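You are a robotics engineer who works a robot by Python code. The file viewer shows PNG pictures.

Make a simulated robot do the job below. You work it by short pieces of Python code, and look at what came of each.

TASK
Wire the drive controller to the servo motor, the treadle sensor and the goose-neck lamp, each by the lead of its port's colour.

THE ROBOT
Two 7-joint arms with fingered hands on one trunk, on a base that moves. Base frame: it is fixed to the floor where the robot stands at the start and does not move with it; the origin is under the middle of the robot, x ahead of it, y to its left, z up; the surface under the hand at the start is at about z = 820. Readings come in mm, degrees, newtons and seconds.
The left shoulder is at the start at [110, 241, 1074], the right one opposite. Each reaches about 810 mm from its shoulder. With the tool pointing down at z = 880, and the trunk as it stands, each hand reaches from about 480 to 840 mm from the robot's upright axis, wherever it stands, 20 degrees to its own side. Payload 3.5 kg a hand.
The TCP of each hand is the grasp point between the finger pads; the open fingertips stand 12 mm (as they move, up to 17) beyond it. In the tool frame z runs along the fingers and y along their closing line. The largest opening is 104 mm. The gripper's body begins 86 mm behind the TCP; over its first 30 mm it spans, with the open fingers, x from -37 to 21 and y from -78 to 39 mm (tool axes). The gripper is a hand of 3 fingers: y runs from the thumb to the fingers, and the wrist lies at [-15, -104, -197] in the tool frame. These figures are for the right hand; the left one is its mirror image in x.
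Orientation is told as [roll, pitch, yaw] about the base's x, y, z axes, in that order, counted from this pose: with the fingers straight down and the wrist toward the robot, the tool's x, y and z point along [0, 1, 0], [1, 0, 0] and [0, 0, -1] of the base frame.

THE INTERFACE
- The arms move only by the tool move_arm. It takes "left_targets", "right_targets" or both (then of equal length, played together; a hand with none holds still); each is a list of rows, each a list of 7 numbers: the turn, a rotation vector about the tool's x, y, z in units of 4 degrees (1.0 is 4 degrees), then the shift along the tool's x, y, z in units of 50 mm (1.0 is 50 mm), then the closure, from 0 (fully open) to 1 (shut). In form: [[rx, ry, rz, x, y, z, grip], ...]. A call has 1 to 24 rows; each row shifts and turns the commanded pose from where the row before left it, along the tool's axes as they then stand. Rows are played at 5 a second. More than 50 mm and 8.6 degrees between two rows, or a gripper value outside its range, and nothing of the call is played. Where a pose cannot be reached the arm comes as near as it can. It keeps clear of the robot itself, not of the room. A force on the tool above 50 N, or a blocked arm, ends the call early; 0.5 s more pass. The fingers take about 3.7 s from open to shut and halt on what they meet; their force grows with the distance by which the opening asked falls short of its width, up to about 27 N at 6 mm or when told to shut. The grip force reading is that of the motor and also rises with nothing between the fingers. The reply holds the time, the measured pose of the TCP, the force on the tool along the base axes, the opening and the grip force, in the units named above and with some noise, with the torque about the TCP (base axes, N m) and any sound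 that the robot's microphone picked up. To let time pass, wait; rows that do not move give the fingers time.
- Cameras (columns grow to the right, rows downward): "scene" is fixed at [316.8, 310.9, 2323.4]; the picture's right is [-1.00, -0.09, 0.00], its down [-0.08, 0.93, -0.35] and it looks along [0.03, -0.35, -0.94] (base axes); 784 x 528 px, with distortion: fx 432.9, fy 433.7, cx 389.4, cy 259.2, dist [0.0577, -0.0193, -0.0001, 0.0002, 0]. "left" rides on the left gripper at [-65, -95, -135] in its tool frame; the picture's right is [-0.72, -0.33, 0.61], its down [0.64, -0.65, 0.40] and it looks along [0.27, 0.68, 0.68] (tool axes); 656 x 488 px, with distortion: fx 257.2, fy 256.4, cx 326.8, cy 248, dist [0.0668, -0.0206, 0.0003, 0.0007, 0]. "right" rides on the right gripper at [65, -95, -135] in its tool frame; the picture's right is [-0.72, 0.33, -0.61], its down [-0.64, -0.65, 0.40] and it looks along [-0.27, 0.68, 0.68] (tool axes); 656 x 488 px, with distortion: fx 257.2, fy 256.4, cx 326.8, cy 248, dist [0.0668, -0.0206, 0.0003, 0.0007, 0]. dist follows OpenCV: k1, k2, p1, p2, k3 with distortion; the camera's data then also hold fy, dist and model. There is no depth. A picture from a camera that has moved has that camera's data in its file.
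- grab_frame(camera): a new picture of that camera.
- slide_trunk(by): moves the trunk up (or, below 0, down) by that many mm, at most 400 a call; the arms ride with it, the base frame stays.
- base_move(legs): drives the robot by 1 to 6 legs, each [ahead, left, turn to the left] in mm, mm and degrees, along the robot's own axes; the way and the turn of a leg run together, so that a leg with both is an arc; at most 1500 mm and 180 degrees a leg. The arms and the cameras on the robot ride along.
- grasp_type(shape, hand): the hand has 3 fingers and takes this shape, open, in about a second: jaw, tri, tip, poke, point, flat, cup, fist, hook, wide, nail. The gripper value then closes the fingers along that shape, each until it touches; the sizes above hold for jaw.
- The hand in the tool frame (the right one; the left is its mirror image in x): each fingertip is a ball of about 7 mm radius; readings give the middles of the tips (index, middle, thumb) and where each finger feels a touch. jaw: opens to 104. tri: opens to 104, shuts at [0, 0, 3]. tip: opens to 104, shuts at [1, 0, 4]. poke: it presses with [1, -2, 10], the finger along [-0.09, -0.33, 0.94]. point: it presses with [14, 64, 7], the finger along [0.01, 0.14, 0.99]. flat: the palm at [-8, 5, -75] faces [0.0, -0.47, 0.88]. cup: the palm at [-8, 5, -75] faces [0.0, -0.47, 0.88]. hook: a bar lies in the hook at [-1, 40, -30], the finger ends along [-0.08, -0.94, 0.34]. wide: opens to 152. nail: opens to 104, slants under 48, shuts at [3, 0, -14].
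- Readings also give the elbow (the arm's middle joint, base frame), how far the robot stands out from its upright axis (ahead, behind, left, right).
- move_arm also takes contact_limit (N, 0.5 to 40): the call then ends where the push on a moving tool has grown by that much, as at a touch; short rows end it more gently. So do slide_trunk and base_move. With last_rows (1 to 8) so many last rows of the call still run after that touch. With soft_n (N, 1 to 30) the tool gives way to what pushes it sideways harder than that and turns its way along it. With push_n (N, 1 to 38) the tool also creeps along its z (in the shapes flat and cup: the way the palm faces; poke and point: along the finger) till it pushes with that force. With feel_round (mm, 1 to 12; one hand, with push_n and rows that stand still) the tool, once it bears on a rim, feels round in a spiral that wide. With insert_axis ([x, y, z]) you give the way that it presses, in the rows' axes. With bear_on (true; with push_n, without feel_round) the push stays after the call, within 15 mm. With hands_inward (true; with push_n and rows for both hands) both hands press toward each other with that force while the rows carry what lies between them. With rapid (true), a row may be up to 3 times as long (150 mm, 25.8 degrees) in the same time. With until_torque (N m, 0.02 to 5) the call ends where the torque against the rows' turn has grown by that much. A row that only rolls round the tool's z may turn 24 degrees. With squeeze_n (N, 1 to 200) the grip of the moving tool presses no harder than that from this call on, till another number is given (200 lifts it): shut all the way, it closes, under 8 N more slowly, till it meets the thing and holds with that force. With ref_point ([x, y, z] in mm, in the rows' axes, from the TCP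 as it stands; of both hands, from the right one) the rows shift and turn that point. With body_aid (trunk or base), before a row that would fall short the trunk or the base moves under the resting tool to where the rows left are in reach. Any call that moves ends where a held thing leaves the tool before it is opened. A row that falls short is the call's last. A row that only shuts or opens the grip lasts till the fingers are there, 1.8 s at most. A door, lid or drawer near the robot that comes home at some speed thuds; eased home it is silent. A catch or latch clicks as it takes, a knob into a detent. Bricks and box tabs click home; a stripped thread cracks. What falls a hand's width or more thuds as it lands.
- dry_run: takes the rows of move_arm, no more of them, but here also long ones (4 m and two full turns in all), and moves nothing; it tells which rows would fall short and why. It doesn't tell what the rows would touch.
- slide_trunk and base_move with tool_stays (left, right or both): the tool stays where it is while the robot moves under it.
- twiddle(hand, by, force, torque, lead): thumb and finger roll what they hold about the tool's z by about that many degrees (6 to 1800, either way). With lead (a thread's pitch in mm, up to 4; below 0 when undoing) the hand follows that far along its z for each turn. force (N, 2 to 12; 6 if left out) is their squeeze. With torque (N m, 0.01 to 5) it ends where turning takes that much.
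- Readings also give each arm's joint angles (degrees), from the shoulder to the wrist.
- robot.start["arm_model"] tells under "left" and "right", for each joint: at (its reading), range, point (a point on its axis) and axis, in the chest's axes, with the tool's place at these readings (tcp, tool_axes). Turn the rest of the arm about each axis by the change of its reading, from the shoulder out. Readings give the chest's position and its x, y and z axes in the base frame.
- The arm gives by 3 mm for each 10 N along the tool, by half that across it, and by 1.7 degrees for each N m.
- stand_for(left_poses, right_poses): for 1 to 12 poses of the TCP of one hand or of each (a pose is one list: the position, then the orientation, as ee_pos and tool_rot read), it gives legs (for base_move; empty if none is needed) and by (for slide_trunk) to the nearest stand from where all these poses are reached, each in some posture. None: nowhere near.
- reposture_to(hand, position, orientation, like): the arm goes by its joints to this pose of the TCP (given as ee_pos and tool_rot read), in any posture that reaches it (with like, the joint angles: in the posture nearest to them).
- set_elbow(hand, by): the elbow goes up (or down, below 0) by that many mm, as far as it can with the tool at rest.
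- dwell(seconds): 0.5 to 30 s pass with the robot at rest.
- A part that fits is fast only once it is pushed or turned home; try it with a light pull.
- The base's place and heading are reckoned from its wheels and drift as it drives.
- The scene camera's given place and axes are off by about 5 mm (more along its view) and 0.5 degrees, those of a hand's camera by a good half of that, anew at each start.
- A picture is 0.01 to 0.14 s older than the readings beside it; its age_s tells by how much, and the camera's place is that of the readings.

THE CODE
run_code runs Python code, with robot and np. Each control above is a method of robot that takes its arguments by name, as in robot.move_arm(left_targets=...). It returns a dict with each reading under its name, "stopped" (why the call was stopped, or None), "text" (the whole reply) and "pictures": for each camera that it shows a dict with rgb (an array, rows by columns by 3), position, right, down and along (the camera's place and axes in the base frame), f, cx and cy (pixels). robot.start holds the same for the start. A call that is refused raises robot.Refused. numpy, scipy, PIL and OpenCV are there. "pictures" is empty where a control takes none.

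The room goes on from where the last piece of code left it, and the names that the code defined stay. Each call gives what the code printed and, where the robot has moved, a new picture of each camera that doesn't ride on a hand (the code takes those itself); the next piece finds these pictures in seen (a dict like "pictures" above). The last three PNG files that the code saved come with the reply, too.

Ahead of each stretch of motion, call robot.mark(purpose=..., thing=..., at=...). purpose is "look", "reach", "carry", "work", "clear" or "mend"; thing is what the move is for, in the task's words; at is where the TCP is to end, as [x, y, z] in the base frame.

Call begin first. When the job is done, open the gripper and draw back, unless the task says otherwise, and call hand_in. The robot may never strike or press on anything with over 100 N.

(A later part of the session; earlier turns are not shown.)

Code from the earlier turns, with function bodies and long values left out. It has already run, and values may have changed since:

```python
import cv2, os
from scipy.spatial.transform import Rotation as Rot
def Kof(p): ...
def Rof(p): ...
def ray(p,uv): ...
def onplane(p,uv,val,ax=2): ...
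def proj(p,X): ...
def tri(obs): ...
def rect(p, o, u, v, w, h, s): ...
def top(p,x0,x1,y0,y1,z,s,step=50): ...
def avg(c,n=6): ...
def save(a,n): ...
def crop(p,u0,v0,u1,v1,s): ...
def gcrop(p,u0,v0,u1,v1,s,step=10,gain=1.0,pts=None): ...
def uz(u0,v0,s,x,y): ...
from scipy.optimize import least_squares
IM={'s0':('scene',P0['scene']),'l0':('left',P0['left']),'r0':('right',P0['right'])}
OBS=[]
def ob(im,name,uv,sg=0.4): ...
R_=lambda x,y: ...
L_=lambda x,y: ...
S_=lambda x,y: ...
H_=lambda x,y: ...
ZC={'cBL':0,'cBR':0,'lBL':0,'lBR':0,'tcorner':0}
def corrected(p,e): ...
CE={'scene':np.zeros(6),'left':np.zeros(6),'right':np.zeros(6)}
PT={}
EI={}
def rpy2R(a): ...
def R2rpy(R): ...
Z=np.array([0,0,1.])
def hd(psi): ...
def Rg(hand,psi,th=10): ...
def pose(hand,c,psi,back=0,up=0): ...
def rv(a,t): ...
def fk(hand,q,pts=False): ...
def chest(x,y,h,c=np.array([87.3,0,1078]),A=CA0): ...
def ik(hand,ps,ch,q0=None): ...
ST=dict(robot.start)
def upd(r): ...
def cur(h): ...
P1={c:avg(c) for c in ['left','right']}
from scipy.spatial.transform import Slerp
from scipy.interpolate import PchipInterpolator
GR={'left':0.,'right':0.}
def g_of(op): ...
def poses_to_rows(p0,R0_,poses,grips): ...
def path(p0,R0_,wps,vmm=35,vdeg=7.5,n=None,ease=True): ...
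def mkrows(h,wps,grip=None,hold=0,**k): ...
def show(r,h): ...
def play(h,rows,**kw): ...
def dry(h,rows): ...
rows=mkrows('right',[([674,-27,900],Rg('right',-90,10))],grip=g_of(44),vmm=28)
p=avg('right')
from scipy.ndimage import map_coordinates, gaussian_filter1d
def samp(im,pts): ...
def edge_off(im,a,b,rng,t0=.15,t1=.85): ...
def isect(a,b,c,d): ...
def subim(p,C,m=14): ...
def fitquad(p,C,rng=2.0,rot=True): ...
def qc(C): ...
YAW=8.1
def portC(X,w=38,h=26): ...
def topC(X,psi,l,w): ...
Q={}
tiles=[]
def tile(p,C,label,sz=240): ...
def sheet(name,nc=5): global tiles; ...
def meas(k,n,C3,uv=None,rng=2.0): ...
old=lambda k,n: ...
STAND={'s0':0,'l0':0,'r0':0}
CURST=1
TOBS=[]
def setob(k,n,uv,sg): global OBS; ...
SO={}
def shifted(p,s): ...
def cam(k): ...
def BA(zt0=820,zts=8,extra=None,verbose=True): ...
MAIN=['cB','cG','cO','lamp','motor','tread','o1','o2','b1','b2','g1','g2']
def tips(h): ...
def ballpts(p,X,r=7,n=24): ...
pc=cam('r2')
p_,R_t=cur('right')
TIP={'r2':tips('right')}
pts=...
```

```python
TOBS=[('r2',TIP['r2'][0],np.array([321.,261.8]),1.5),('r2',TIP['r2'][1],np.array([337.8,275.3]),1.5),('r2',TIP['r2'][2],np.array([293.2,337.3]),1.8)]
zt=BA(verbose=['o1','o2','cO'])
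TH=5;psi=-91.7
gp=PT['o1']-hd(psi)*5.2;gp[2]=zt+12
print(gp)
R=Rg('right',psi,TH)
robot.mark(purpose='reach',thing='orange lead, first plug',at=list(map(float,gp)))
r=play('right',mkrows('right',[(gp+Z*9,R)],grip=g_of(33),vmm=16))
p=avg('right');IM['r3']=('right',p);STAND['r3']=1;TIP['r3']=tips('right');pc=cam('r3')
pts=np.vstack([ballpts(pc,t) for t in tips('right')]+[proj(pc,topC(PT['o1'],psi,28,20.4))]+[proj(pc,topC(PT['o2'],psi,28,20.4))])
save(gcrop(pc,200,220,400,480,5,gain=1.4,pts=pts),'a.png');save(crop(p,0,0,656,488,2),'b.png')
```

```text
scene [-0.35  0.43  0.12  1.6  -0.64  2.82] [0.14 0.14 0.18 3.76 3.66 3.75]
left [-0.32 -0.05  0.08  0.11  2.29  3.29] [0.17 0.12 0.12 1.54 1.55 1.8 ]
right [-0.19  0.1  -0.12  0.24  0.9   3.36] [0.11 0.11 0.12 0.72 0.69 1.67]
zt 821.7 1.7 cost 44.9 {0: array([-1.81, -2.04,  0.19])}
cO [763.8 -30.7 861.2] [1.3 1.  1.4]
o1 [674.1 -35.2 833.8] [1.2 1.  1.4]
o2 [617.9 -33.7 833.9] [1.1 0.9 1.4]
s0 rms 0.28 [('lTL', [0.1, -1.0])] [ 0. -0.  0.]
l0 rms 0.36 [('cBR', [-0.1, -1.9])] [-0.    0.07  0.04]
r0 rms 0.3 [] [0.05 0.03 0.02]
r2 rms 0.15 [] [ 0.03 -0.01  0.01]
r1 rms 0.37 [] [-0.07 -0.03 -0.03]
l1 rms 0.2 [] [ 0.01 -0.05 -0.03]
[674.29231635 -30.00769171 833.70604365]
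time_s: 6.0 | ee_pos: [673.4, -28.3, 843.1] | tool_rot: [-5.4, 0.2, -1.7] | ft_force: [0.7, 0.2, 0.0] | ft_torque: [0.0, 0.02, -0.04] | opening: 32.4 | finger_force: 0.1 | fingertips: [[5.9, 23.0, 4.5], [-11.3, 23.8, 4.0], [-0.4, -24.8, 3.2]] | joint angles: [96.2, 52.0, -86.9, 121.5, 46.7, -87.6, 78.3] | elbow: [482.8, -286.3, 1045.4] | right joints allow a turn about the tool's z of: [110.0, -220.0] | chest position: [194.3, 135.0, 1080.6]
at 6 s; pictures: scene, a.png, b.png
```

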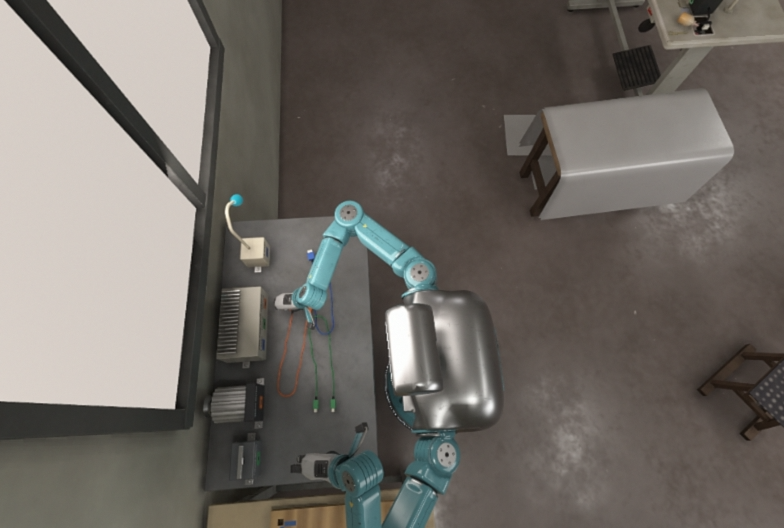

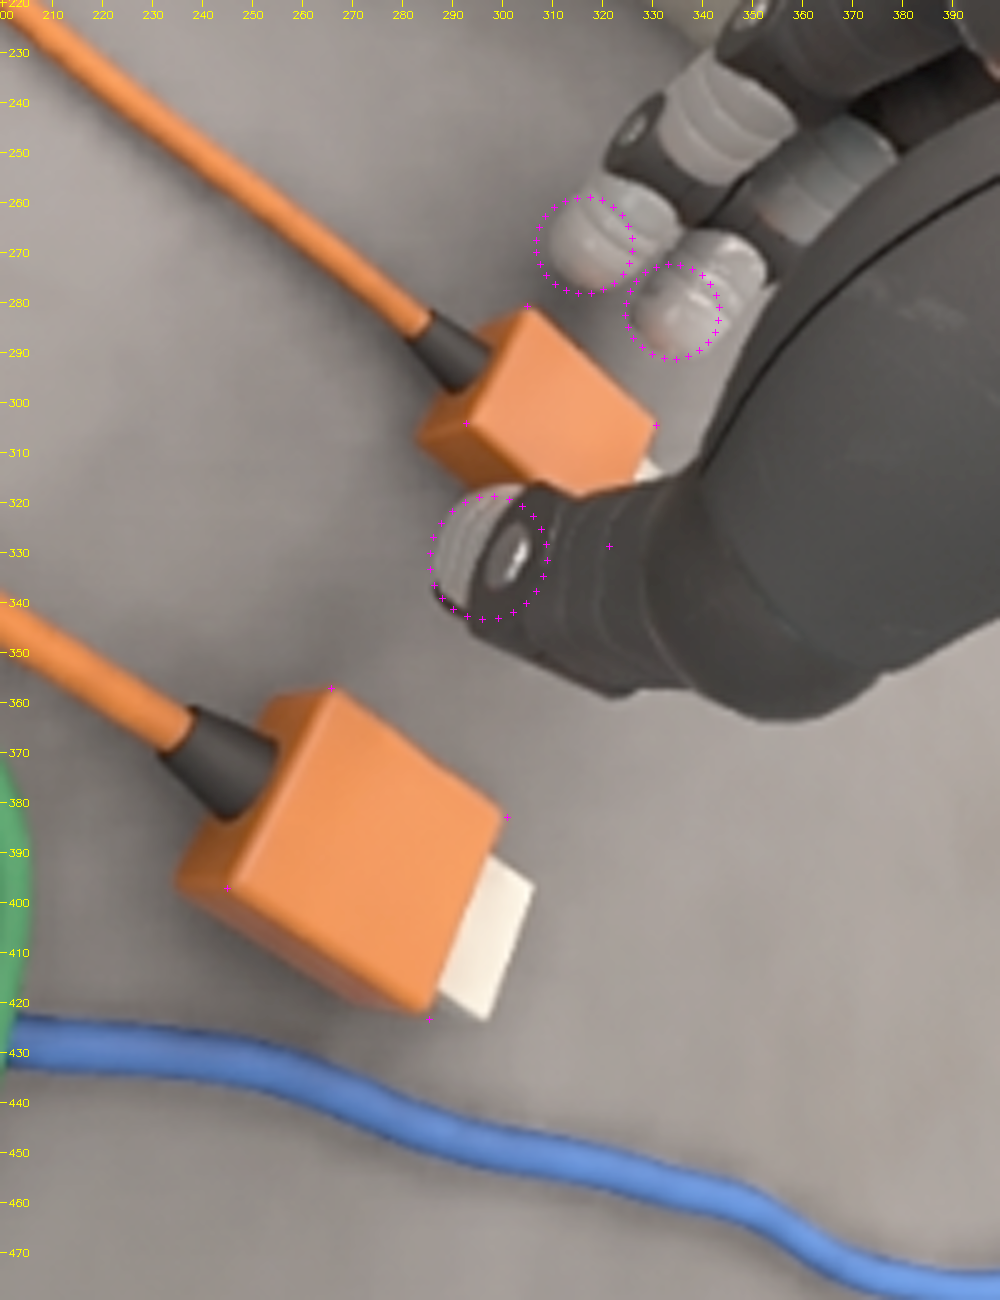

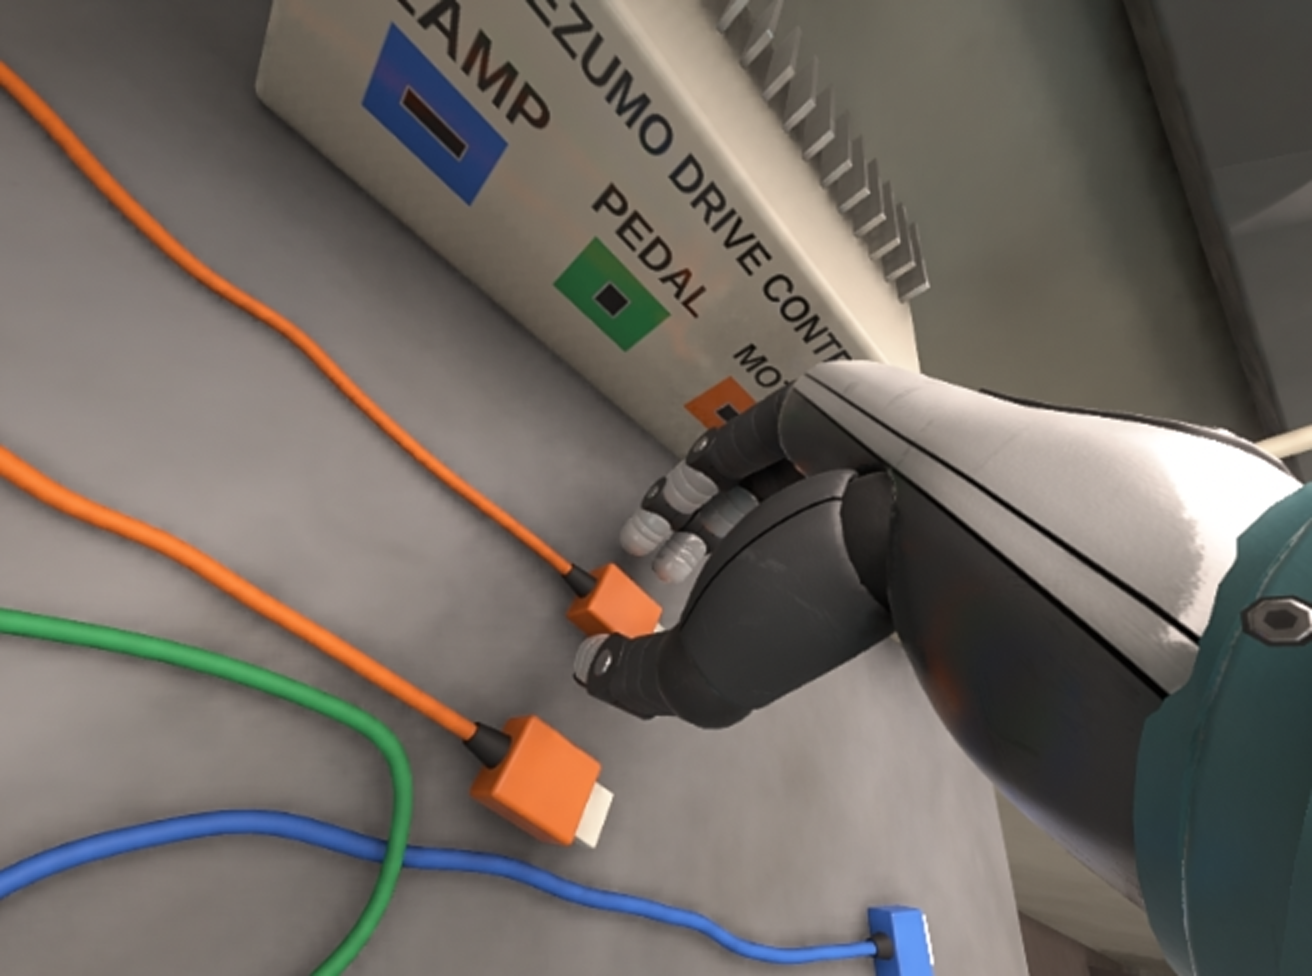

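```python
for n in ['cB','cG']: setob('r3',n,qc(meas('r3',n,portC(PT[n]),rng=3)),.15)
setob('r3','o2',qc(meas('r3','o2',topC(PT['o2'],psi,27.5,20.3),rng=1.5)),.3);tiles=[]
r=play('right',mkrows('right',[(gp+Z*3,R),(gp-Z*2,R)],n=4,ease=False),contact_limit=2.5)
print(tips('right'))
```

```text
time_s: 7.3 | ee_pos: [675.1, -32.4, 832.3] | tool_rot: [-4.8, -0.3, -1.8] | ft_force: [-0.2, 0.2, 2.0] | ft_torque: [-0.01, -0.04, -0.03] | opening: 32.3 | finger_force: 0.1 | fingertips: [[5.9, 23.0, 4.5], [-11.3, 23.8, 4.0], [-0.4, -24.8, 3.2]] | touch: [[9.8, 23.9, 11.4], -, -] | joint angles: [94.6, 52.8, -87.4, 121.4, 44.6, -85.8, 78.8] | elbow: [479.5, -292.1, 1043.2] | right joints allow a turn about the tool's z of: [120.0, -220.0] | chest position: [194.2, 135.0, 1080.6]
[[698.28723289 -27.62321396 827.44257826]
 [698.5396314  -44.73742507 829.38424581]
 [650.30815893 -32.28758022 829.01488534]]
at 7 s; pictures: scene
```

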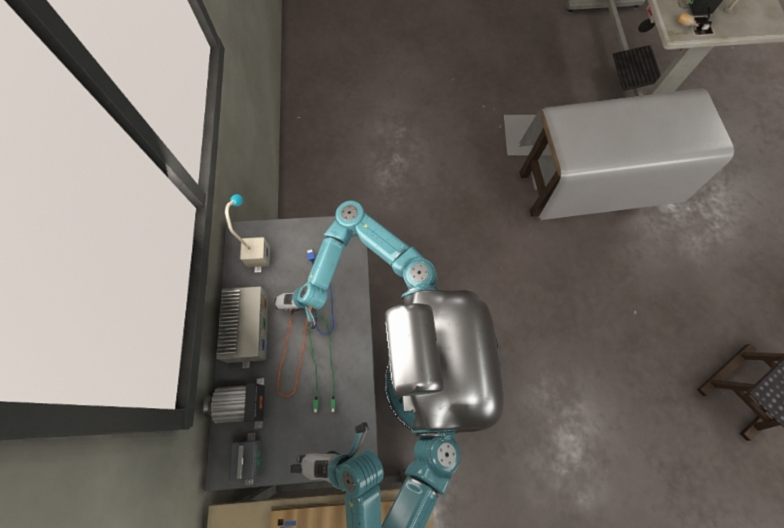

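```python
def camtool(h):
    s=1 if h=='right' else -1
    return np.array([65.*s,-95,-135])
CT={}
for h,k in (('right','r0'),('left','l0')):
    CT[h]=Rof(IM[k][1])@rpy2R(robot.start[h+'_tool_rot'])
print(np.round(CT['right'],4));print(np.round(CT['left'],4))
def tcp_from(p,h):
    U,_,Vt=np.linalg.svd(Rof(p).T@CT[h]);R=U@Vt;return p['position']-R@camtool(h),R
for k in ['r0','r1','r2','r3']:
    a,b=tcp_from(IM[k][1],'right');print(k,a.round(2),R2rpy(b).round(2))
for i in range(4):
    r=robot.grab_frame(camera='right');a,b=tcp_from(r['pictures']['right'],'right');print(a.round(2),R2rpy(b).round(2),r['pictures']['right']['position'])
print(r.keys())
```

```text
[[-0.7187  0.3283 -0.613 ]
 [-0.6414 -0.6532  0.4023]
 [-0.2683  0.6823  0.68  ]]
[[-0.7192 -0.3257  0.6138]
 [ 0.6414 -0.6511  0.406 ]
 [ 0.2673  0.6857  0.6771]]
r0 [ 500.84 -189.1  1111.97] [-0.  -0.1 -0. ]
r1 [ 625.78    5.75 1111.76] [-0.07 -0.17  8.17]
r2 [675.93 -27.24 900.98] [-9.86 -0.15  0.07]
r3 [674.35 -30.44 844.34] [-5.37  0.02 -1.89]
[676.14 -32.54 833.43] [-4.76 -0.53 -1.73] [582.3  46.3 961.7]
[676.14 -32.54 833.43] [-4.76 -0.53 -1.73] [582.3  46.3 961.7]
[676.14 -32.54 833.43] [-4.76 -0.53 -1.73] [582.3  46.3 961.7]
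[676.14 -32.54 833.43] [-4.76 -0.53 -1.73] [582.3  46.3 961.7]
dict_keys(['stopped', 'text', 'taken', 'pictures'])
at 7 s; pictures: none, as the robot has not moved
```

```python
print(ST['left_ee_pos'],ST['left_tool_rot'],ST['robot x, y, heading'])
p=avg('right');IM['r4']=('right',p);STAND['r4']=1;pc=cam('r4')
pts=np.vstack([ballpts(pc,t) for t in tips('right')]+[proj(pc,topC(PT['o1'],psi,28,20.4))]+[proj(pc,topC(PT['o2'],psi,28,20.4))])
save(gcrop(pc,260,240,370,350,9,gain=1.4,pts=pts),'a.png')
for n in ['cB','cG']:
    uv=qc(meas('r4',n,portC(PT[n]),rng=3));setob('r4',n,uv,.15);print(uv-proj(pc,PT[n]))
setob('r4','o2',qc(meas('r4','o2',topC(PT['o2'],psi,27.5,20.3),rng=1.5)),.3);tiles=[]
zt=BA(820.2,.6,verbose=['o1','o2','cO'])
```

```text
[462.1, 410.4, 1133.9] [0.0, 0.0, 8.2] [103.3, 121.7, 8.0]
[[-0.68152002 -0.70273113]]
[[-0.75202428 -0.50369848]]
scene [-0.35  0.4   0.14  1.64 -0.64  2.85] [0.14 0.14 0.17 3.75 3.66 3.31]
left [-0.3  -0.07  0.09  0.37  2.15  3.94] [0.17 0.12 0.11 1.4  1.44 1.56]
right [-0.18  0.11 -0.1   0.07  1.06  4.06] [0.1  0.09 0.12 0.63 0.65 1.23]
zt 820.4 0.6 cost 50.8 {0: array([-1.97, -1.89,  0.17])}
cO [764.4 -30.9 860.5] [1.  0.8 0.9]
o1 [674.7 -35.3 833. ] [1.  0.8 1. ]
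o2 [618.5 -33.8 832.9] [0.9 0.8 1. ]
s0 rms 0.29 [('lTL', [0.1, -1.0])] [ 0. -0.  0.]
l0 rms 0.35 [('cBR', [-0.2, -1.8])] [-0.01  0.08  0.05]
r0 rms 0.3 [] [0.06 0.03 0.01]
r2 rms 0.16 [] [-0.04 -0.12  0.05]
r1 rms 0.37 [] [-0.06 -0.02 -0.04]
l1 rms 0.18 [] [ 0.01 -0.06 -0.04]
r3 rms 0.1 [] [-0.25 -0.09  0.08]
r4 rms 0.1 [] [ 0.31  0.2  -0.1 ]
at 7 s; pictures: a.png
```

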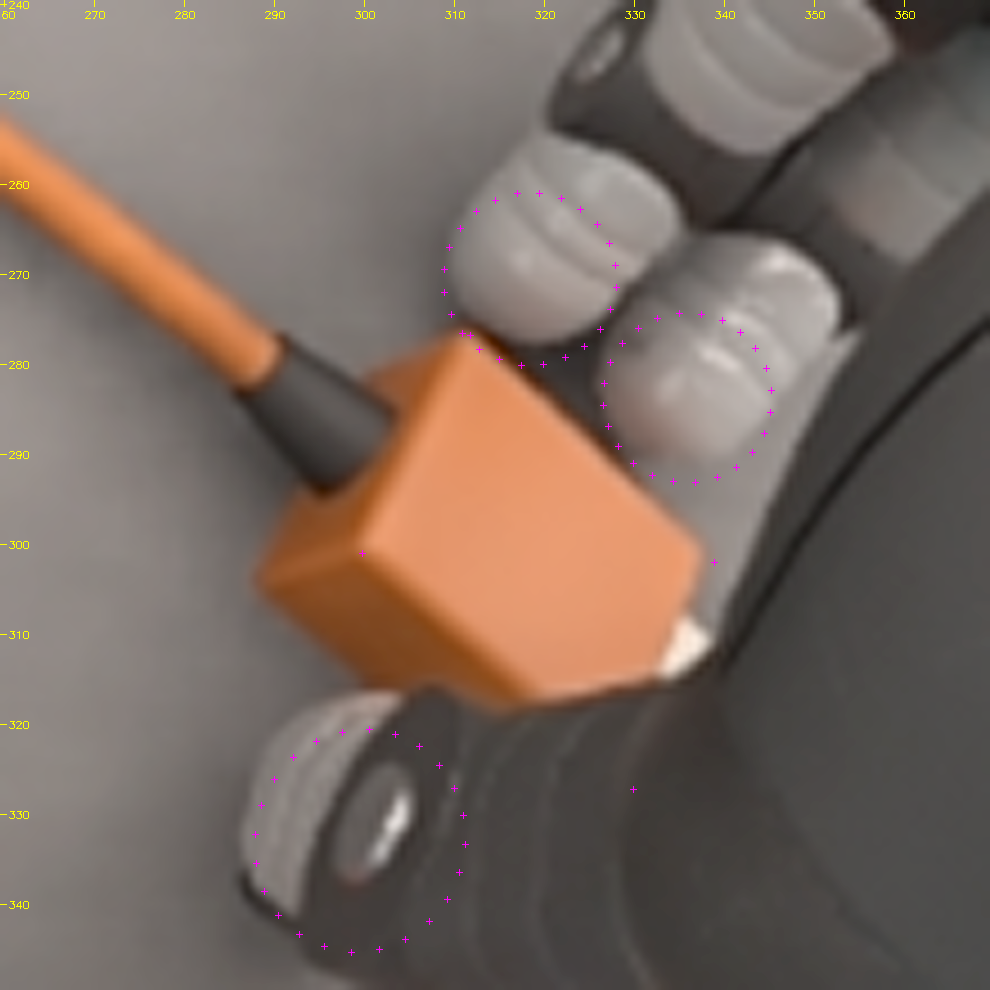

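```python
OFF={'right':np.array([-1.2,1.1,-1.3]),'left':np.zeros(3)}
def tcpc(p,h):
    a,R=tcp_from(p,h);return a-R@OFF[h],R
a,R_=tcpc(IM['r2'][1],'right');T2=a+np.array([[6.0,29.7,4.5],[-11.1,30.1,3.7],[0.5,-29.1,3.4]])@R_.T
TOBS=[(t[0],T2[i],t[2],t[3]) for i,t in enumerate(TOBS)]
zt=BA(820.2,.6,verbose=['o1','o2','cO'])
def rel(h,d,n=1,grip=None,hold=0,rot=None):
    p,R=cur(h);R1=R if rot is None else rot@R
    return mkrows(h,[(p+np.array(d,float),R1)],grip=grip,n=n,ease=False,hold=hold)
def toolcam(h,p):
    # corrected camera expressed in the tool frame
    a,R=tcpc(p,h);q=corrected(p,CE[h]);q['position']=R.T@(q['position']-a)
    for k in ['right','down','along']: q[k]=R.T@q[k]
    return q
rows=rel('right',[0.2,1.6,0.9],grip=g_of(26))+[[0,0,0,0,0,0,1.0]]*2
r=play('right',rows)
p=avg('right');IM['r5']=('right',p);STAND['r5']=1;pc=cam('r5');tc=toolcam('right',p)
print(tcpc(p,'right')[0])
pts=np.vstack([ballpts(tc,np.array(t)) for t in ST['right_fingertips']]+[proj(pc,topC(PT['o1'],psi,28,20.4))])
save(gcrop(pc,260,240,370,350,9,gain=1.4,pts=pts),'a.png')
```

```text
scene [-0.34  0.42  0.14  1.69 -0.67  2.89] [0.14 0.14 0.17 3.76 3.66 3.31]
left [-0.31 -0.06  0.11  0.56  2.2   3.59] [0.17 0.12 0.12 1.41 1.45 1.55]
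right [-0.18  0.11 -0.09  0.14  1.51  3.82] [0.1  0.09 0.12 0.62 0.65 1.22]
zt 820.4 0.6 cost 50.9 {0: array([-1.97, -1.91,  0.17])}
cO [764.  -31.2 860.5] [1.  0.8 0.9]
o1 [674.3 -35.6 833.1] [1.  0.8 1. ]
o2 [618.1 -34.  832.9] [0.9 0.8 1. ]
s0 rms 0.29 [('lTL', [0.1, -1.0])] [ 0. -0.  0.]
l0 rms 0.35 [('cBR', [-0.2, -1.8])] [-0.01  0.08  0.05]
r0 rms 0.3 [] [0.06 0.03 0.01]
r2 rms 0.16 [] [-0.04 -0.11  0.05]
r1 rms 0.37 [] [-0.06 -0.03 -0.04]
l1 rms 0.18 [] [ 0.01 -0.06 -0.04]
r3 rms 0.1 [] [-0.24 -0.09  0.08]
r4 rms 0.1 [] [ 0.32  0.2  -0.1 ]
time_s: 8.5 | ee_pos: [673.8, -31.2, 832.3] | tool_rot: [-4.9, -0.4, -1.8] | ft_force: [0.1, -0.5, -0.1] | mean force: [-0.12, 0.27, 0.38] | ft_torque: [0.01, 0.0, 0.01] | opening: 20.4 | finger_force: 27.1 | fingertips: [[6.8, 15.4, 2.7], [-10.2, 18.0, 3.8], [0.9, -12.8, 1.2]] | touch: [[5.3, 12.0, 3.7], [-10.4, 12.9, 3.3], [0.1, -8.2, 1.7]] | joint angles: [94.6, 52.6, -87.3, 121.4, 44.7, -86.0, 78.9] | elbow: [481.0, -289.8, 1038.1] | right joints allow a turn about the tool's z of: [110.0, -220.0] | chest position: [194.3, 134.9, 1080.6]
[673.49029784 -30.30357823 832.81524853]
at 8 s; pictures: scene, a.png
```

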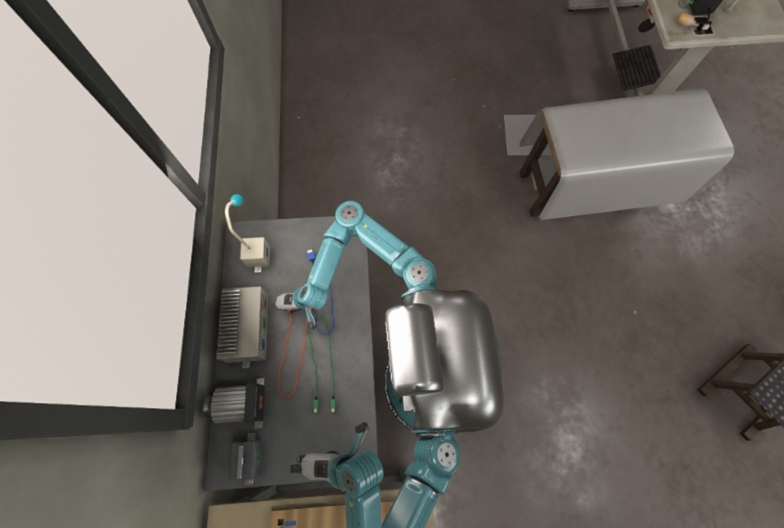

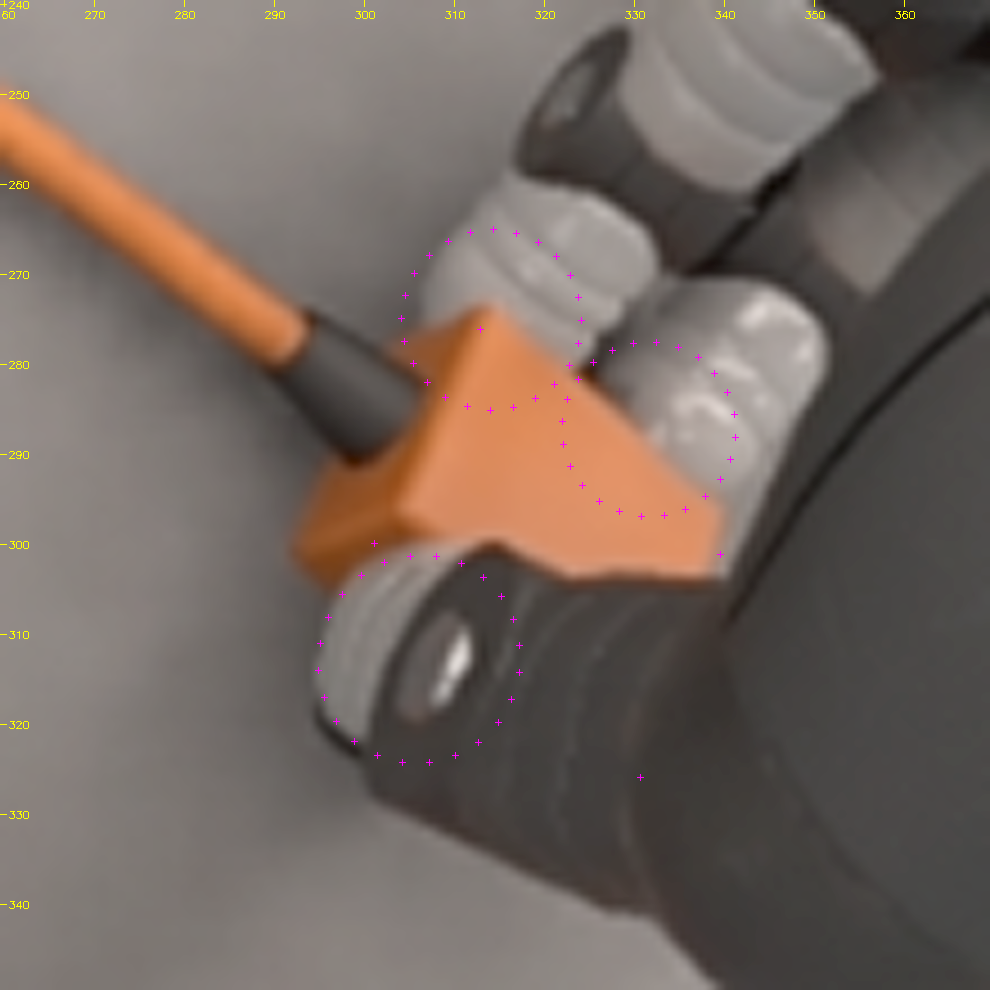

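```python
# plug frame: origin at body centre, X toward the nose, Y to its left, Z up
def plug_edges(D,campos):
    l,w,h=D['l']/2,D['w']/2,D['h']/2;tl,tw,th=D['tl'],D['tw']/2,D['th']/2
    E={'topL':([-l,w,h],[l,w,h]),'topR':([-l,-w,h],[l,-w,h]),'topB':([-l,w,h],[-l,-w,h]),'topF':([l,w,h],[l,-w,h]),
       'vL':([-l,w,h],[-l,w,-h]),'vR':([-l,-w,h],[-l,-w,-h]),'botB':([-l,w,-h],[-l,-w,-h]),'botR':([-l,-w,-h],[l,-w,-h]),'botL':([-l,w,-h],[l,w,-h]),
       'tipL':([l,tw,th],[l+tl,tw,th]),'tipR':([l,-tw,th],[l+tl,-tw,th]),'tipF':([l+tl,tw,th],[l+tl,-tw,th])}
    v=np.array(campos,float);n=np.cross([1,0,0],v);n/=np.linalg.norm(n);n*=np.sign(n[1])
    for nm,s in (('coneL',1),('coneR',-1)): E[nm]=(np.array([-l,0,0])+s*n*D['r0'],np.array([-l-9,0,0])+s*n*D['r1'])
    return {k:(np.array(a,float),np.array(b,float)) for k,(a,b) in E.items()}
def edge_meas(pc,D,c,R,spec,rng):
    E=plug_edges(D,R.T@(pc['position']-c));out=[]
    allp=proj(pc,np.array([c+R@e for ab in E.values() for e in ab]));im,lo=subim(pc,allp)
    for nm,t0,t1 in spec:
        a,b=proj(pc,[c+R@E[nm][0],c+R@E[nm][1]]);o,n,g=edge_off(im,a-lo,b-lo,rng,t0,t1)
        out.append((nm,a+(t0+t1)/2*(b-a)+o*n,g,o))
    return out
def edge_res(pc,D,c,R,M):
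    E=plug_edges(D,R.T@(pc['position']-c));r=[]
    for nm,q,g,o in M:
        a,b=proj(pc,[c+R@E[nm][0],c+R@E[nm][1]]);d=(b-a)/np.linalg.norm(b-a);r.append((q-a)@np.array([-d[1],d[0]]))
    return np.array(r)
def draw_plug(pc,D,c,R,box,s,M=None,gain=1.3,extra=None):
    im=gcrop(pc,*box,s,gain=gain,pts=[m[1] for m in M] if M else None);E=plug_edges(D,R.T@(pc['position']-c))
    f=lambda q:(int(round((q[0]-box[0]+.5)*s-.5)),int(round((q[1]-box[1]+.5)*s-.5)))
    for nm,(a,b) in E.items():
        a,b=proj(pc,[c+R@a,c+R@b]);cv2.line(im,f(a),f(b),(0,255,255),1,cv2.LINE_AA)
    if extra is not None:
        for q in extra: cv2.drawMarker(im,f(q),(255,255,0),cv2.MARKER_CROSS,7,1)
    return im
DO=dict(l=27.6,w=20.4,h=12.2,tl=12,tw=14,th=5,r0=4,r1=2.5)
Rz=lambda d:rv(Z,np.radians(d))
full=[('topL',.1,.45),('topL',.55,.9),('topR',.1,.45),('topR',.55,.9),('topB',.1,.4),('topB',.6,.9),('topF',.1,.25),('topF',.6,.9),('vL',.2,.8),('botB',.75,.93),('botR',.1,.45),('botR',.55,.9),('coneL',.15,.4),('coneL',.6,.85),('coneR',.15,.4),('coneR',.6,.85)]
tipsp=[('tipL',.55,.9),('tipR',.55,.9),('tipF',.15,.45),('tipF',.55,.85)]
keys=list(DO);x=np.r_[PT['o2']-Z*6.1,-91.7,[DO[k] for k in keys]];x00=x.copy()
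views={'r0':[s for s in full if s[0] not in('vL','botB')]+tipsp,'r1':[s for s in full if s[0][:3]=='top']+tipsp,'r2':full+tipsp,'r3':full+tipsp,'r4':full+tipsp}
cs={k:cam(k) for k in views}
for rng in (3,1.5,1):
    Ms={k:edge_meas(cs[k],dict(zip(keys,x[4:])),x[:3],Rz(x[3]),v,min(rng,1.5) if k in('r0','r1') else rng) for k,v in views.items()}
    s=least_squares(lambda x:np.r_[np.concatenate([edge_res(cs[k],dict(zip(keys,x[4:])),x[:3],Rz(x[3]),Ms[k]) for k in views])/.2,(x-x00)/3],x,loss='soft_l1');x=s.x
DO=dict(zip(keys,x[4:]));O2=x[:4].copy();print(x[:4].round(2),{k:round(v,2) for k,v in DO.items()},np.sqrt(np.mean(s.fun**2))*.2)
print([(m[0],round(e,2)) for m,e in zip(Ms['r4'],edge_res(cs['r4'],DO,x[:3],Rz(x[3]),Ms['r4']))])
save(draw_plug(cs['r4'],DO,x[:3],Rz(x[3]),(225,340,335,440),9,Ms['r4']),'a.png')
save(draw_plug(cs['r0'],DO,x[:3],Rz(x[3]),(135,205,190,250),16,Ms['r0']),'b.png')
# port plates, rectified
u=hd(YAW-90);t=[]
for k,n in (('r4','cB'),('r4','cG'),('r0','cO'),('r1','motor')): t.append(rect(cam(k),PT[n]-u*25+Z*18,u,-Z,50,36,12))
save(np.vstack([np.hstack(t[:2]),np.hstack(t[2:])]),'c.png')
```

```text
[618.03 -33.67 826.89 -91.73] {'l': np.float64(27.22), 'w': np.float64(20.5), 'h': np.float64(13.04), 'tl': np.float64(10.38), 'tw': np.float64(13.98), 'th': np.float64(5.63), 'r0': np.float64(4.59), 'r1': np.float64(3.19)} 0.21379775897919795
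[('topL', np.float64(-0.04)), ('topL', np.float64(-0.1)), ('topR', np.float64(-0.02)), ('topR', np.float64(-0.17)), ('topB', np.float64(0.01)), ('topB', np.float64(-0.14)), ('topF', np.float64(0.09)), ('topF', np.float64(0.16)), ('vL', np.float64(-0.09)), ('botB', np.float64(0.22)), ('botR', np.float64(-0.17)), ('botR', np.float64(-0.16)), ('coneL', np.float64(0.31)), ('coneL', np.float64(0.3)), ('coneR', np.float64(0.25)), ('coneR', np.float64(0.27)), ('tipL', np.float64(-0.26)), ('tipR', np.float64(-0.38)), ('tipF', np.float64(0.19)), ('tipF', np.float64(0.21))]
at 8 s; pictures: a.png, b.png, c.png
```

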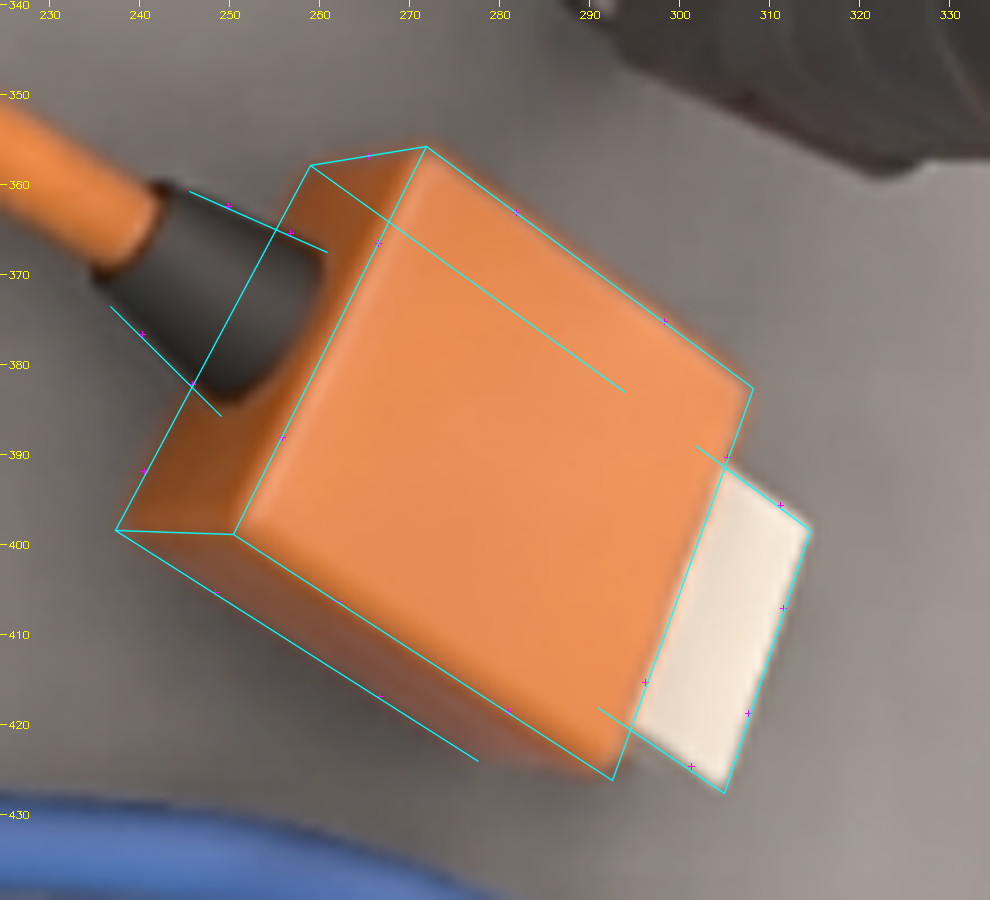

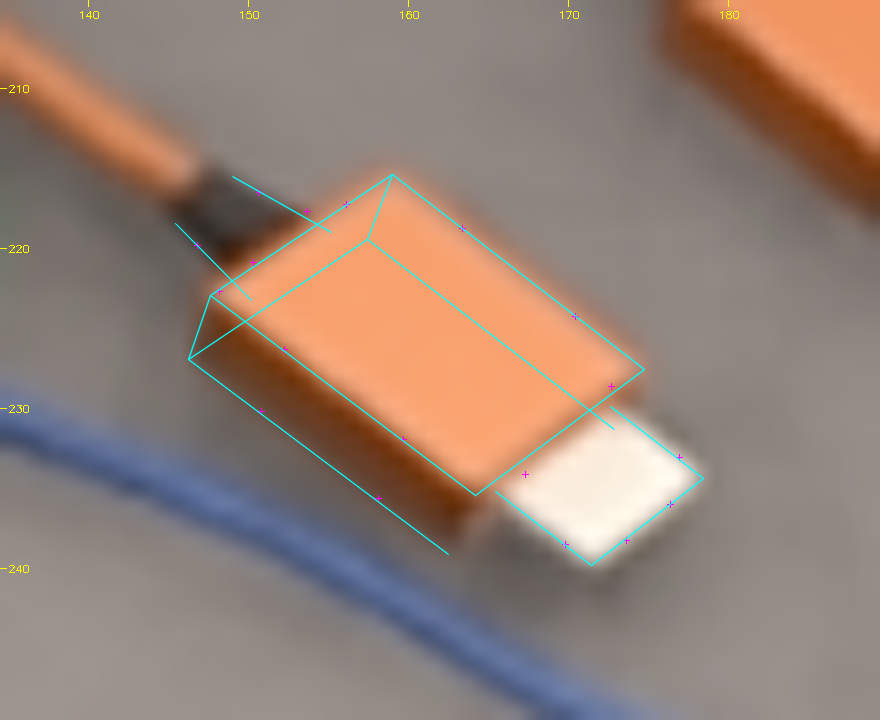

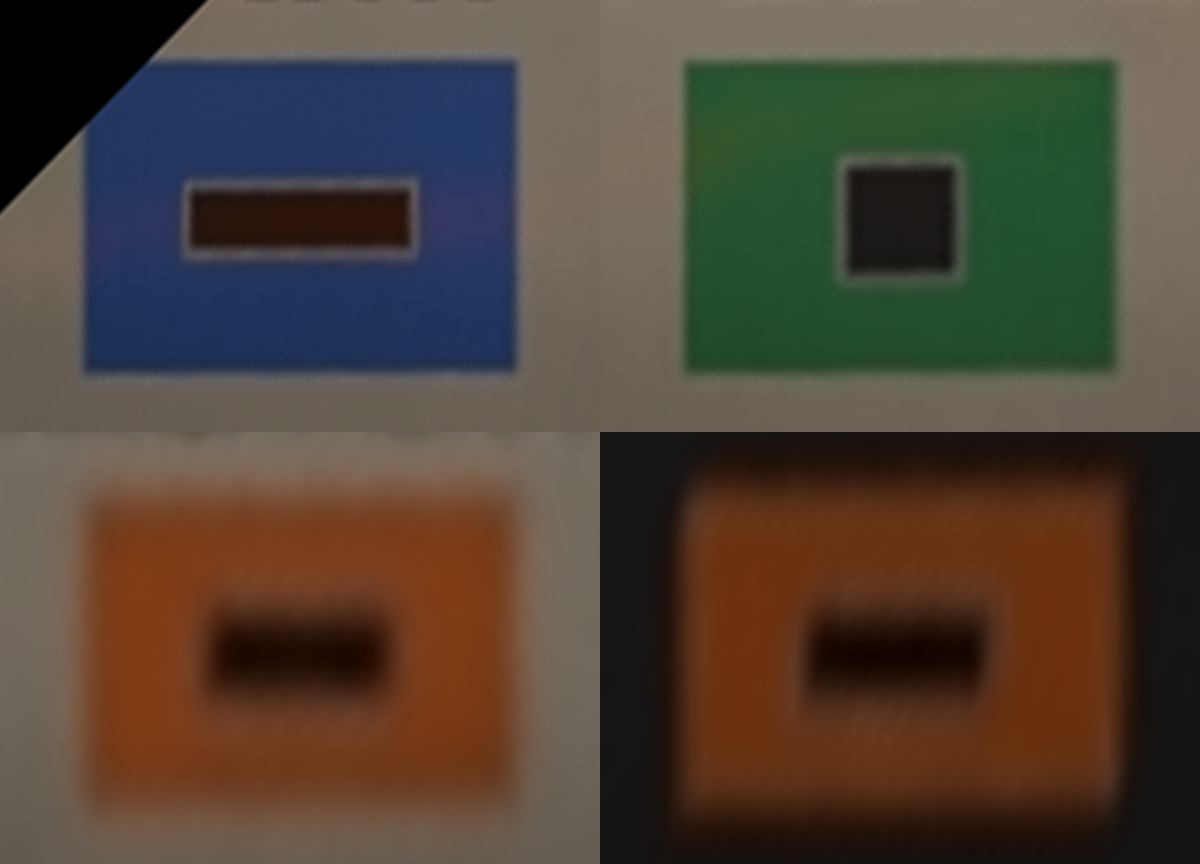

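```python
def fit_pose(pc,D,c,R,spec,rngs=(3,2,1.2,1),prior=None,bias=None,verbose=True):
    c0=c.copy();R00=R.copy();x=np.zeros(6);b=0 if bias is None else bias
    un=lambda x:(c0+x[:3],R00@Rot.from_rotvec(np.radians(x[3:])).as_matrix())
    for rng in rngs:
        M=edge_meas(pc,D,*un(x),spec,rng)
        s=least_squares(lambda x:np.r_[(edge_res(pc,D,*un(x),M)-b)/.18,x[:3]/10,x[3:]/15,prior(*un(x)) if prior else []],x,loss='soft_l1');x=s.x
    sd=np.sqrt(np.diag(np.linalg.inv(s.jac.T@s.jac)))
    res=edge_res(pc,D,*un(x),M)
    if verbose: print('sd',sd.round(2),'res',[(m[0],float(round(e,2))) for m,e in zip(M,res-b)])
    return *un(x),M,res
def ypr(R): return Rot.from_matrix(R).as_euler('ZYX',degrees=True).round(1)
heldR=[('topL',.08,.35),('topL',.6,.92),('topB',.1,.4),('topB',.6,.9),('topF',.08,.25),('vL',.2,.8),('vR',.2,.8),('botB',.75,.93),('botR',.04,.15),('coneL',.15,.4),('coneL',.6,.95),('coneR',.15,.4),('coneR',.6,.95)]
c4,R4,M,BIAS=fit_pose(cs['r4'],DO,np.r_[PT['o1'][:2],O2[2]],Rz(-91.7),heldR,prior=lambda c,R:[(c[2]-O2[2])/.05,R[2,0]/.001,R[2,1]/.001])
print(c4,ypr(R4))
p=IM['r5'][1];tc=toolcam('right',p);a,Rt=tcpc(p,'right')
ci=Rt.T@(c4-a)+[0,1.5,-1];Ri=Rt.T@Rz(-88)
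CH,RH,M,res=fit_pose(tc,DO,ci,Ri,heldR,bias=BIAS,prior=lambda c,R:[R[:,1]@(c-np.array([0,2.05,2.6]))/1.0])
print('tool',CH.round(1),'base',(a+Rt@CH).round(1),ypr(Rt@RH))
for t in ST['right_fingertips']+[[5.3, 12.0, 3.7], [-10.4, 12.9, 3.3], [0.1, -8.2, 1.7]]: print((RH.T@(np.array(t)-CH)).round(1))
save(draw_plug(tc,DO,CH,RH,(270,250,370,335),10,M),'a.png')
```

```text
sd [0.11 0.09 0.05 0.06 0.06 0.41] res [('topL', -0.03), ('topL', 0.09), ('topB', 0.28), ('topB', 0.2), ('topF', 0.11), ('vL', -0.17), ('vR', -0.91), ('botB', -0.01), ('botR', -0.33), ('coneL', -0.11), ('coneL', -0.12), ('coneR', 0.32), ('coneR', 0.18)]
[674.16444152 -35.2559976  826.88337068] [-91.8  -0.   -0. ]
sd [0.37 0.73 1.   1.79 0.83 0.76] res [('topL', 0.2), ('topL', 0.08), ('topB', 0.07), ('topB', -0.07), ('topF', -1.12), ('vL', 0.34), ('vR', -0.07), ('botB', 0.1), ('botR', -0.17), ('coneL', -0.06), ('coneL', -0.02), ('coneR', 0.06), ('coneR', 0.01)]
tool [-3.4  1.5  3.3] base [674.9 -34.  829.8] [-92.1  -1.8  -5.3]
[-10.3  13.8   1.5]
[ 6.7 16.5  1.6]
[ -4.3 -14.4   0.4]
[-8.8 10.5  0.2]
[ 6.9 11.4  1.6]
[-3.5 -9.8  0.5]
at 8 s; pictures: a.png
```

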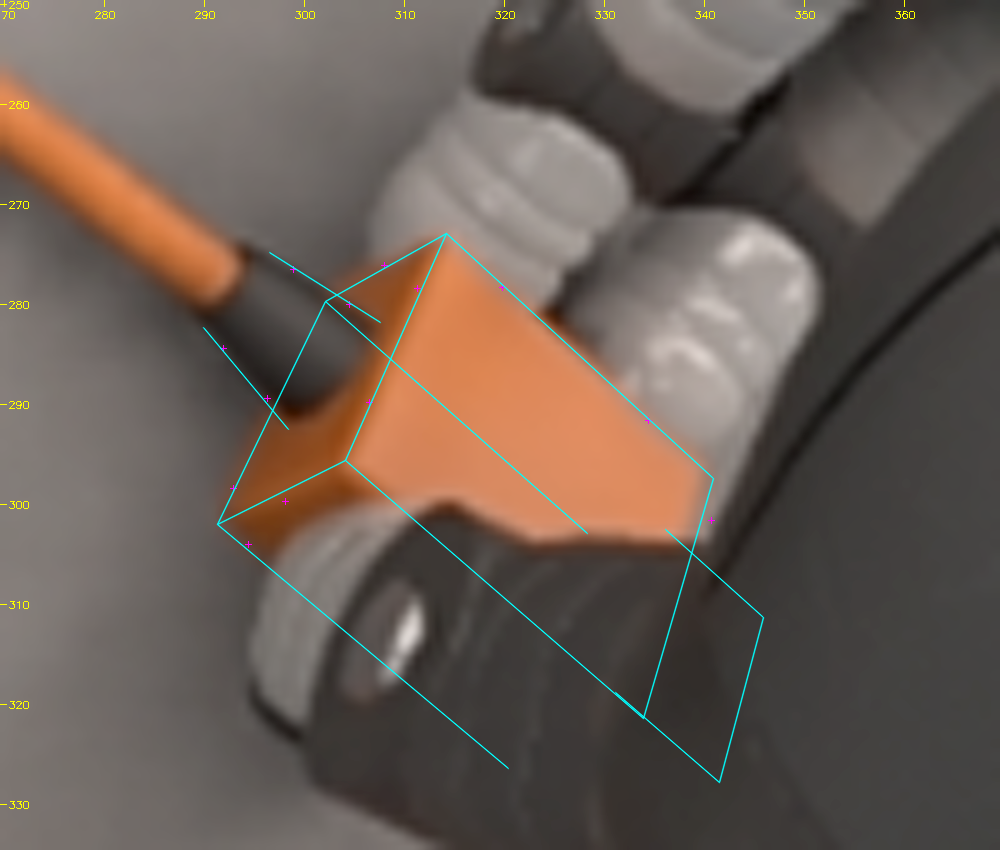

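```python
CHROMA={'topF','topL','vL','botB','botR'}
def edge_meas(pc,D,c,R,spec,rng):
    cp=R.T@(pc['position']-c);E=plug_edges(D,cp);out=[]
    allp=proj(pc,np.array([c+R@e for ab in E.values() for e in ab]));im,lo=subim(pc,allp);ch=im-im.mean(2,keepdims=True)
    sil={'topF','botB'}|({'topL','vL','botR'} if cp[1]<0 else {'topR','vR','botL'})
    for nm,t0,t1 in spec:
        a,b=proj(pc,[c+R@E[nm][0],c+R@E[nm][1]]);o,n,g=edge_off(ch if nm in sil else im,a-lo,b-lo,rng,t0,t1)
        out.append((nm,a+(t0+t1)/2*(b-a)+o*n,g,o))
    return out
c4,R4,M,BIAS=fit_pose(cs['r4'],DO,np.r_[PT['o1'][:2],O2[2]],Rz(-91.7),heldR,prior=lambda c,R:[(c[2]-O2[2])/.05,R[2,0]/.001,R[2,1]/.001])
print(c4,ypr(R4))
CH,RH,M,res=fit_pose(tc,DO,ci,Ri,heldR,bias=BIAS,prior=lambda c,R:[R[:,1]@(c-np.array([0,2.05,2.6]))/1.0])
print('tool',CH.round(1),'base',(a+Rt@CH).round(1),ypr(Rt@RH))
for t in ST['right_fingertips']+[[5.3, 12.0, 3.7], [-10.4, 12.9, 3.3], [0.1, -8.2, 1.7]]: print((RH.T@(np.array(t)-CH)).round(1))
save(draw_plug(tc,DO,CH,RH,(270,250,370,335),10,M),'a.png')
d=PT['cB']-PT['cO'];YAW=np.degrees(np.arctan2(d[1],d[0]))-90;print('yaw',YAW)
def tool_for(port,yaw,gap,D,CH,RH,dy=0,dz=0):
    Rp=Rz(yaw);c=port+Rp@np.array([-(gap+D['tl']+D['l']/2),dy,dz]);Rt=Rp@RH.T;return c-Rt@CH,Rt
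pp,Rp=tool_for(PT['cO'],YAW,15,DO,CH,RH);print(pp,R2rpy(Rp))
p0,R_0=cur('right')
mid=(np.array([682,-38,885.]),Rg('right',-35,4))
dry('right',mkrows('right',[(p0+Z*25,R_0),mid,(pp,Rp)],vmm=15))
for n in ['cB','cG','cO','motor']: print(n,proj(tc,mid[1].T@(PT[n]-mid[0]))*2)
```

```text
sd [0.11 0.1  0.05 0.06 0.06 0.39] res [('topL', -0.1), ('topL', 0.04), ('topB', 0.33), ('topB', 0.31), ('topF', -0.04), ('vL', -0.16), ('vR', -0.86), ('botB', 0.08), ('botR', -0.34), ('coneL', -0.18), ('coneL', -0.16), ('coneR', 0.23), ('coneR', 0.11)]
[674.27878662 -35.31041906 826.88763075] [-91.6  -0.    0. ]
sd [0.33 0.55 0.76 1.66 0.48 0.4 ] res [('topL', 0.22), ('topL', -0.0), ('topB', -0.1), ('topB', 0.07), ('topF', -0.03), ('vL', 0.14), ('vR', -0.02), ('botB', -0.04), ('botR', -0.08), ('coneL', -0.03), ('coneL', 0.02), ('coneR', 0.03), ('coneR', -0.01)]
tool [-3.7  2.6  4.7] base [676.  -34.5 828.4] [-90.9  -0.4  -5.5]
[-10.5  12.8   2.5]
[ 6.6 15.1  3. ]
[ -5.1 -15.6   1.6]
[-8.9  9.5  1.3]
[ 6.7 10.   3. ]
[ -4.2 -10.9   1.6]
yaw 8.427586110603215
[721.7389127  -40.41278412 864.62881404] [-4.39309302 -5.91601729 97.56824686]
17 rows: every row is in reach
right fingertips at the last pose, as now bent (base frame): [[714.0, -25.0, 863.0], [730.0, -21.0, 865.0], [723.0, -53.0, 863.0]]
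cB [[662.15926167 345.5309472 ]]
cG [[693.67758351 463.64169274]]
cO [[730.69733682 599.79543809]]
motor [[596.08273212  96.58462266]]
at 8 s; pictures: scene, a.png
```

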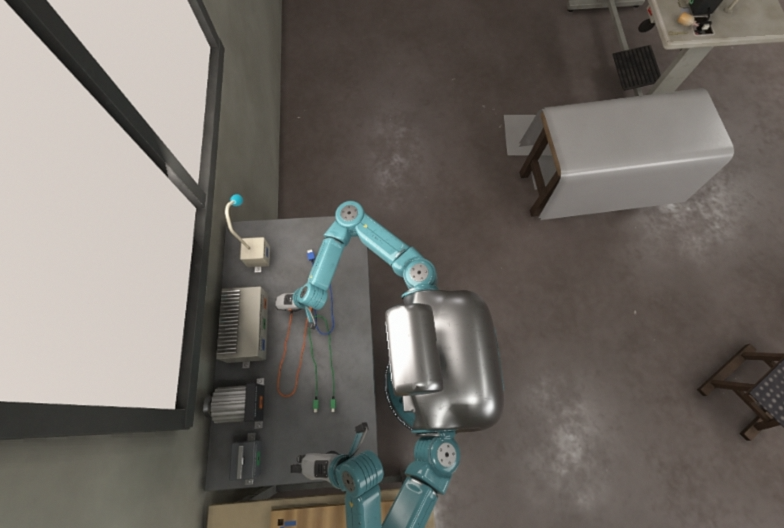

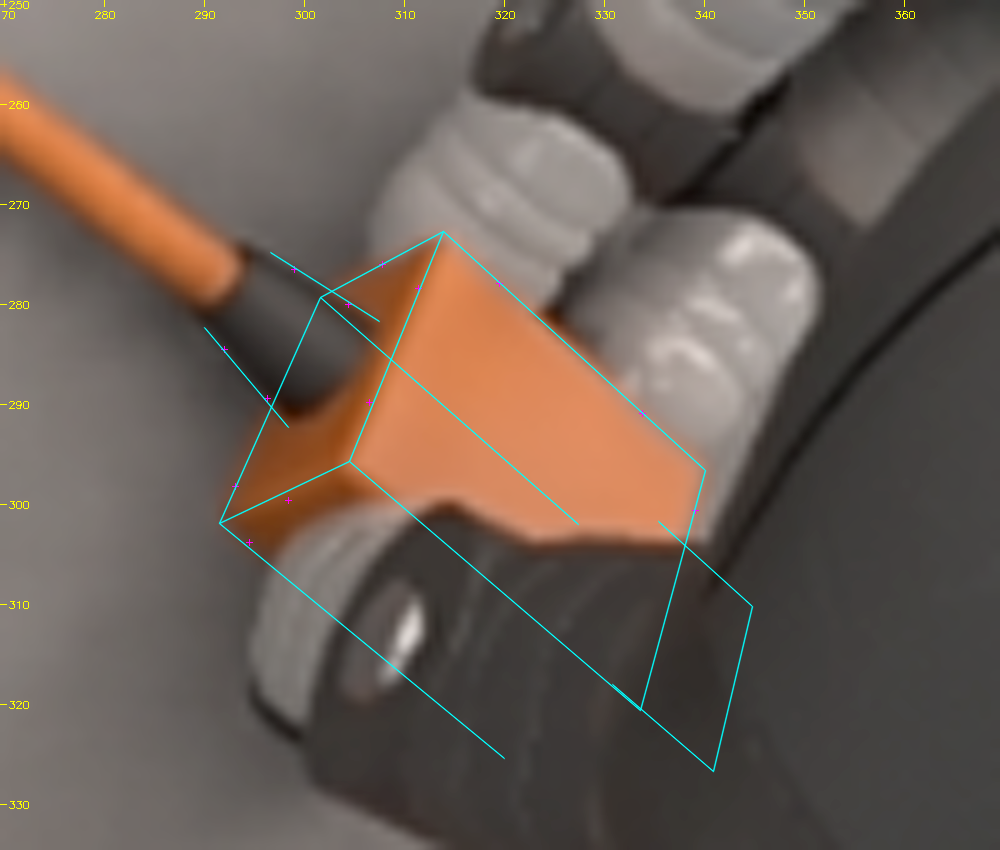

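```python
robot.mark(purpose='carry',thing='orange lead to the drive controller MOTOR port',at=list(map(float,pp)))
r=play('right',mkrows('right',[(p0+Z*22,R_0),mid],vmm=15))
def snap(k,h):
    p=avg(h);IM[k]=(h,p);STAND[k]=CURST;a,R=tcpc(p,h);print(k,'tcp by camera',a.round(1),R2rpy(R).round(1));return p
p=snap('r6','right');save(crop(p,0,0,656,488,2),'a.png')
pl=snap('l6','left');save(crop(pl,0,0,656,488,2),'b.png')
```

```text
time_s: 11.0 | ee_pos: [683.1, -37.7, 887.2] | tool_rot: [-3.7, -0.2, 55.2] | ft_force: [0.4, 0.2, 0.3] | ft_torque: [0.0, 0.02, -0.03] | opening: 20.2 | finger_force: 26.8 | fingertips: [[6.8, 15.4, 2.7], [-10.5, 17.4, 2.7], [0.9, -12.8, 1.2]] | touch: [[5.6, 12.1, 2.7], [-10.2, 13.3, 3.1], [0.8, -9.6, 2.6]] | joint angles: [100.1, 64.0, -82.6, 109.8, 86.8, -56.5, -1.8] | elbow: [436.4, -332.0, 1065.6] | right joints allow a turn about the tool's z of: [180.0, -170.0] | chest position: [194.4, 134.9, 1080.5]
r6 tcp by camera [682.9 -38.2 885.1] [-3.6 -0.3 55.1]
l6 tcp by camera [ 461.2  408.8 1133.4] [0.  0.1 8.3]
at 11 s; pictures: scene, a.png, b.png
```

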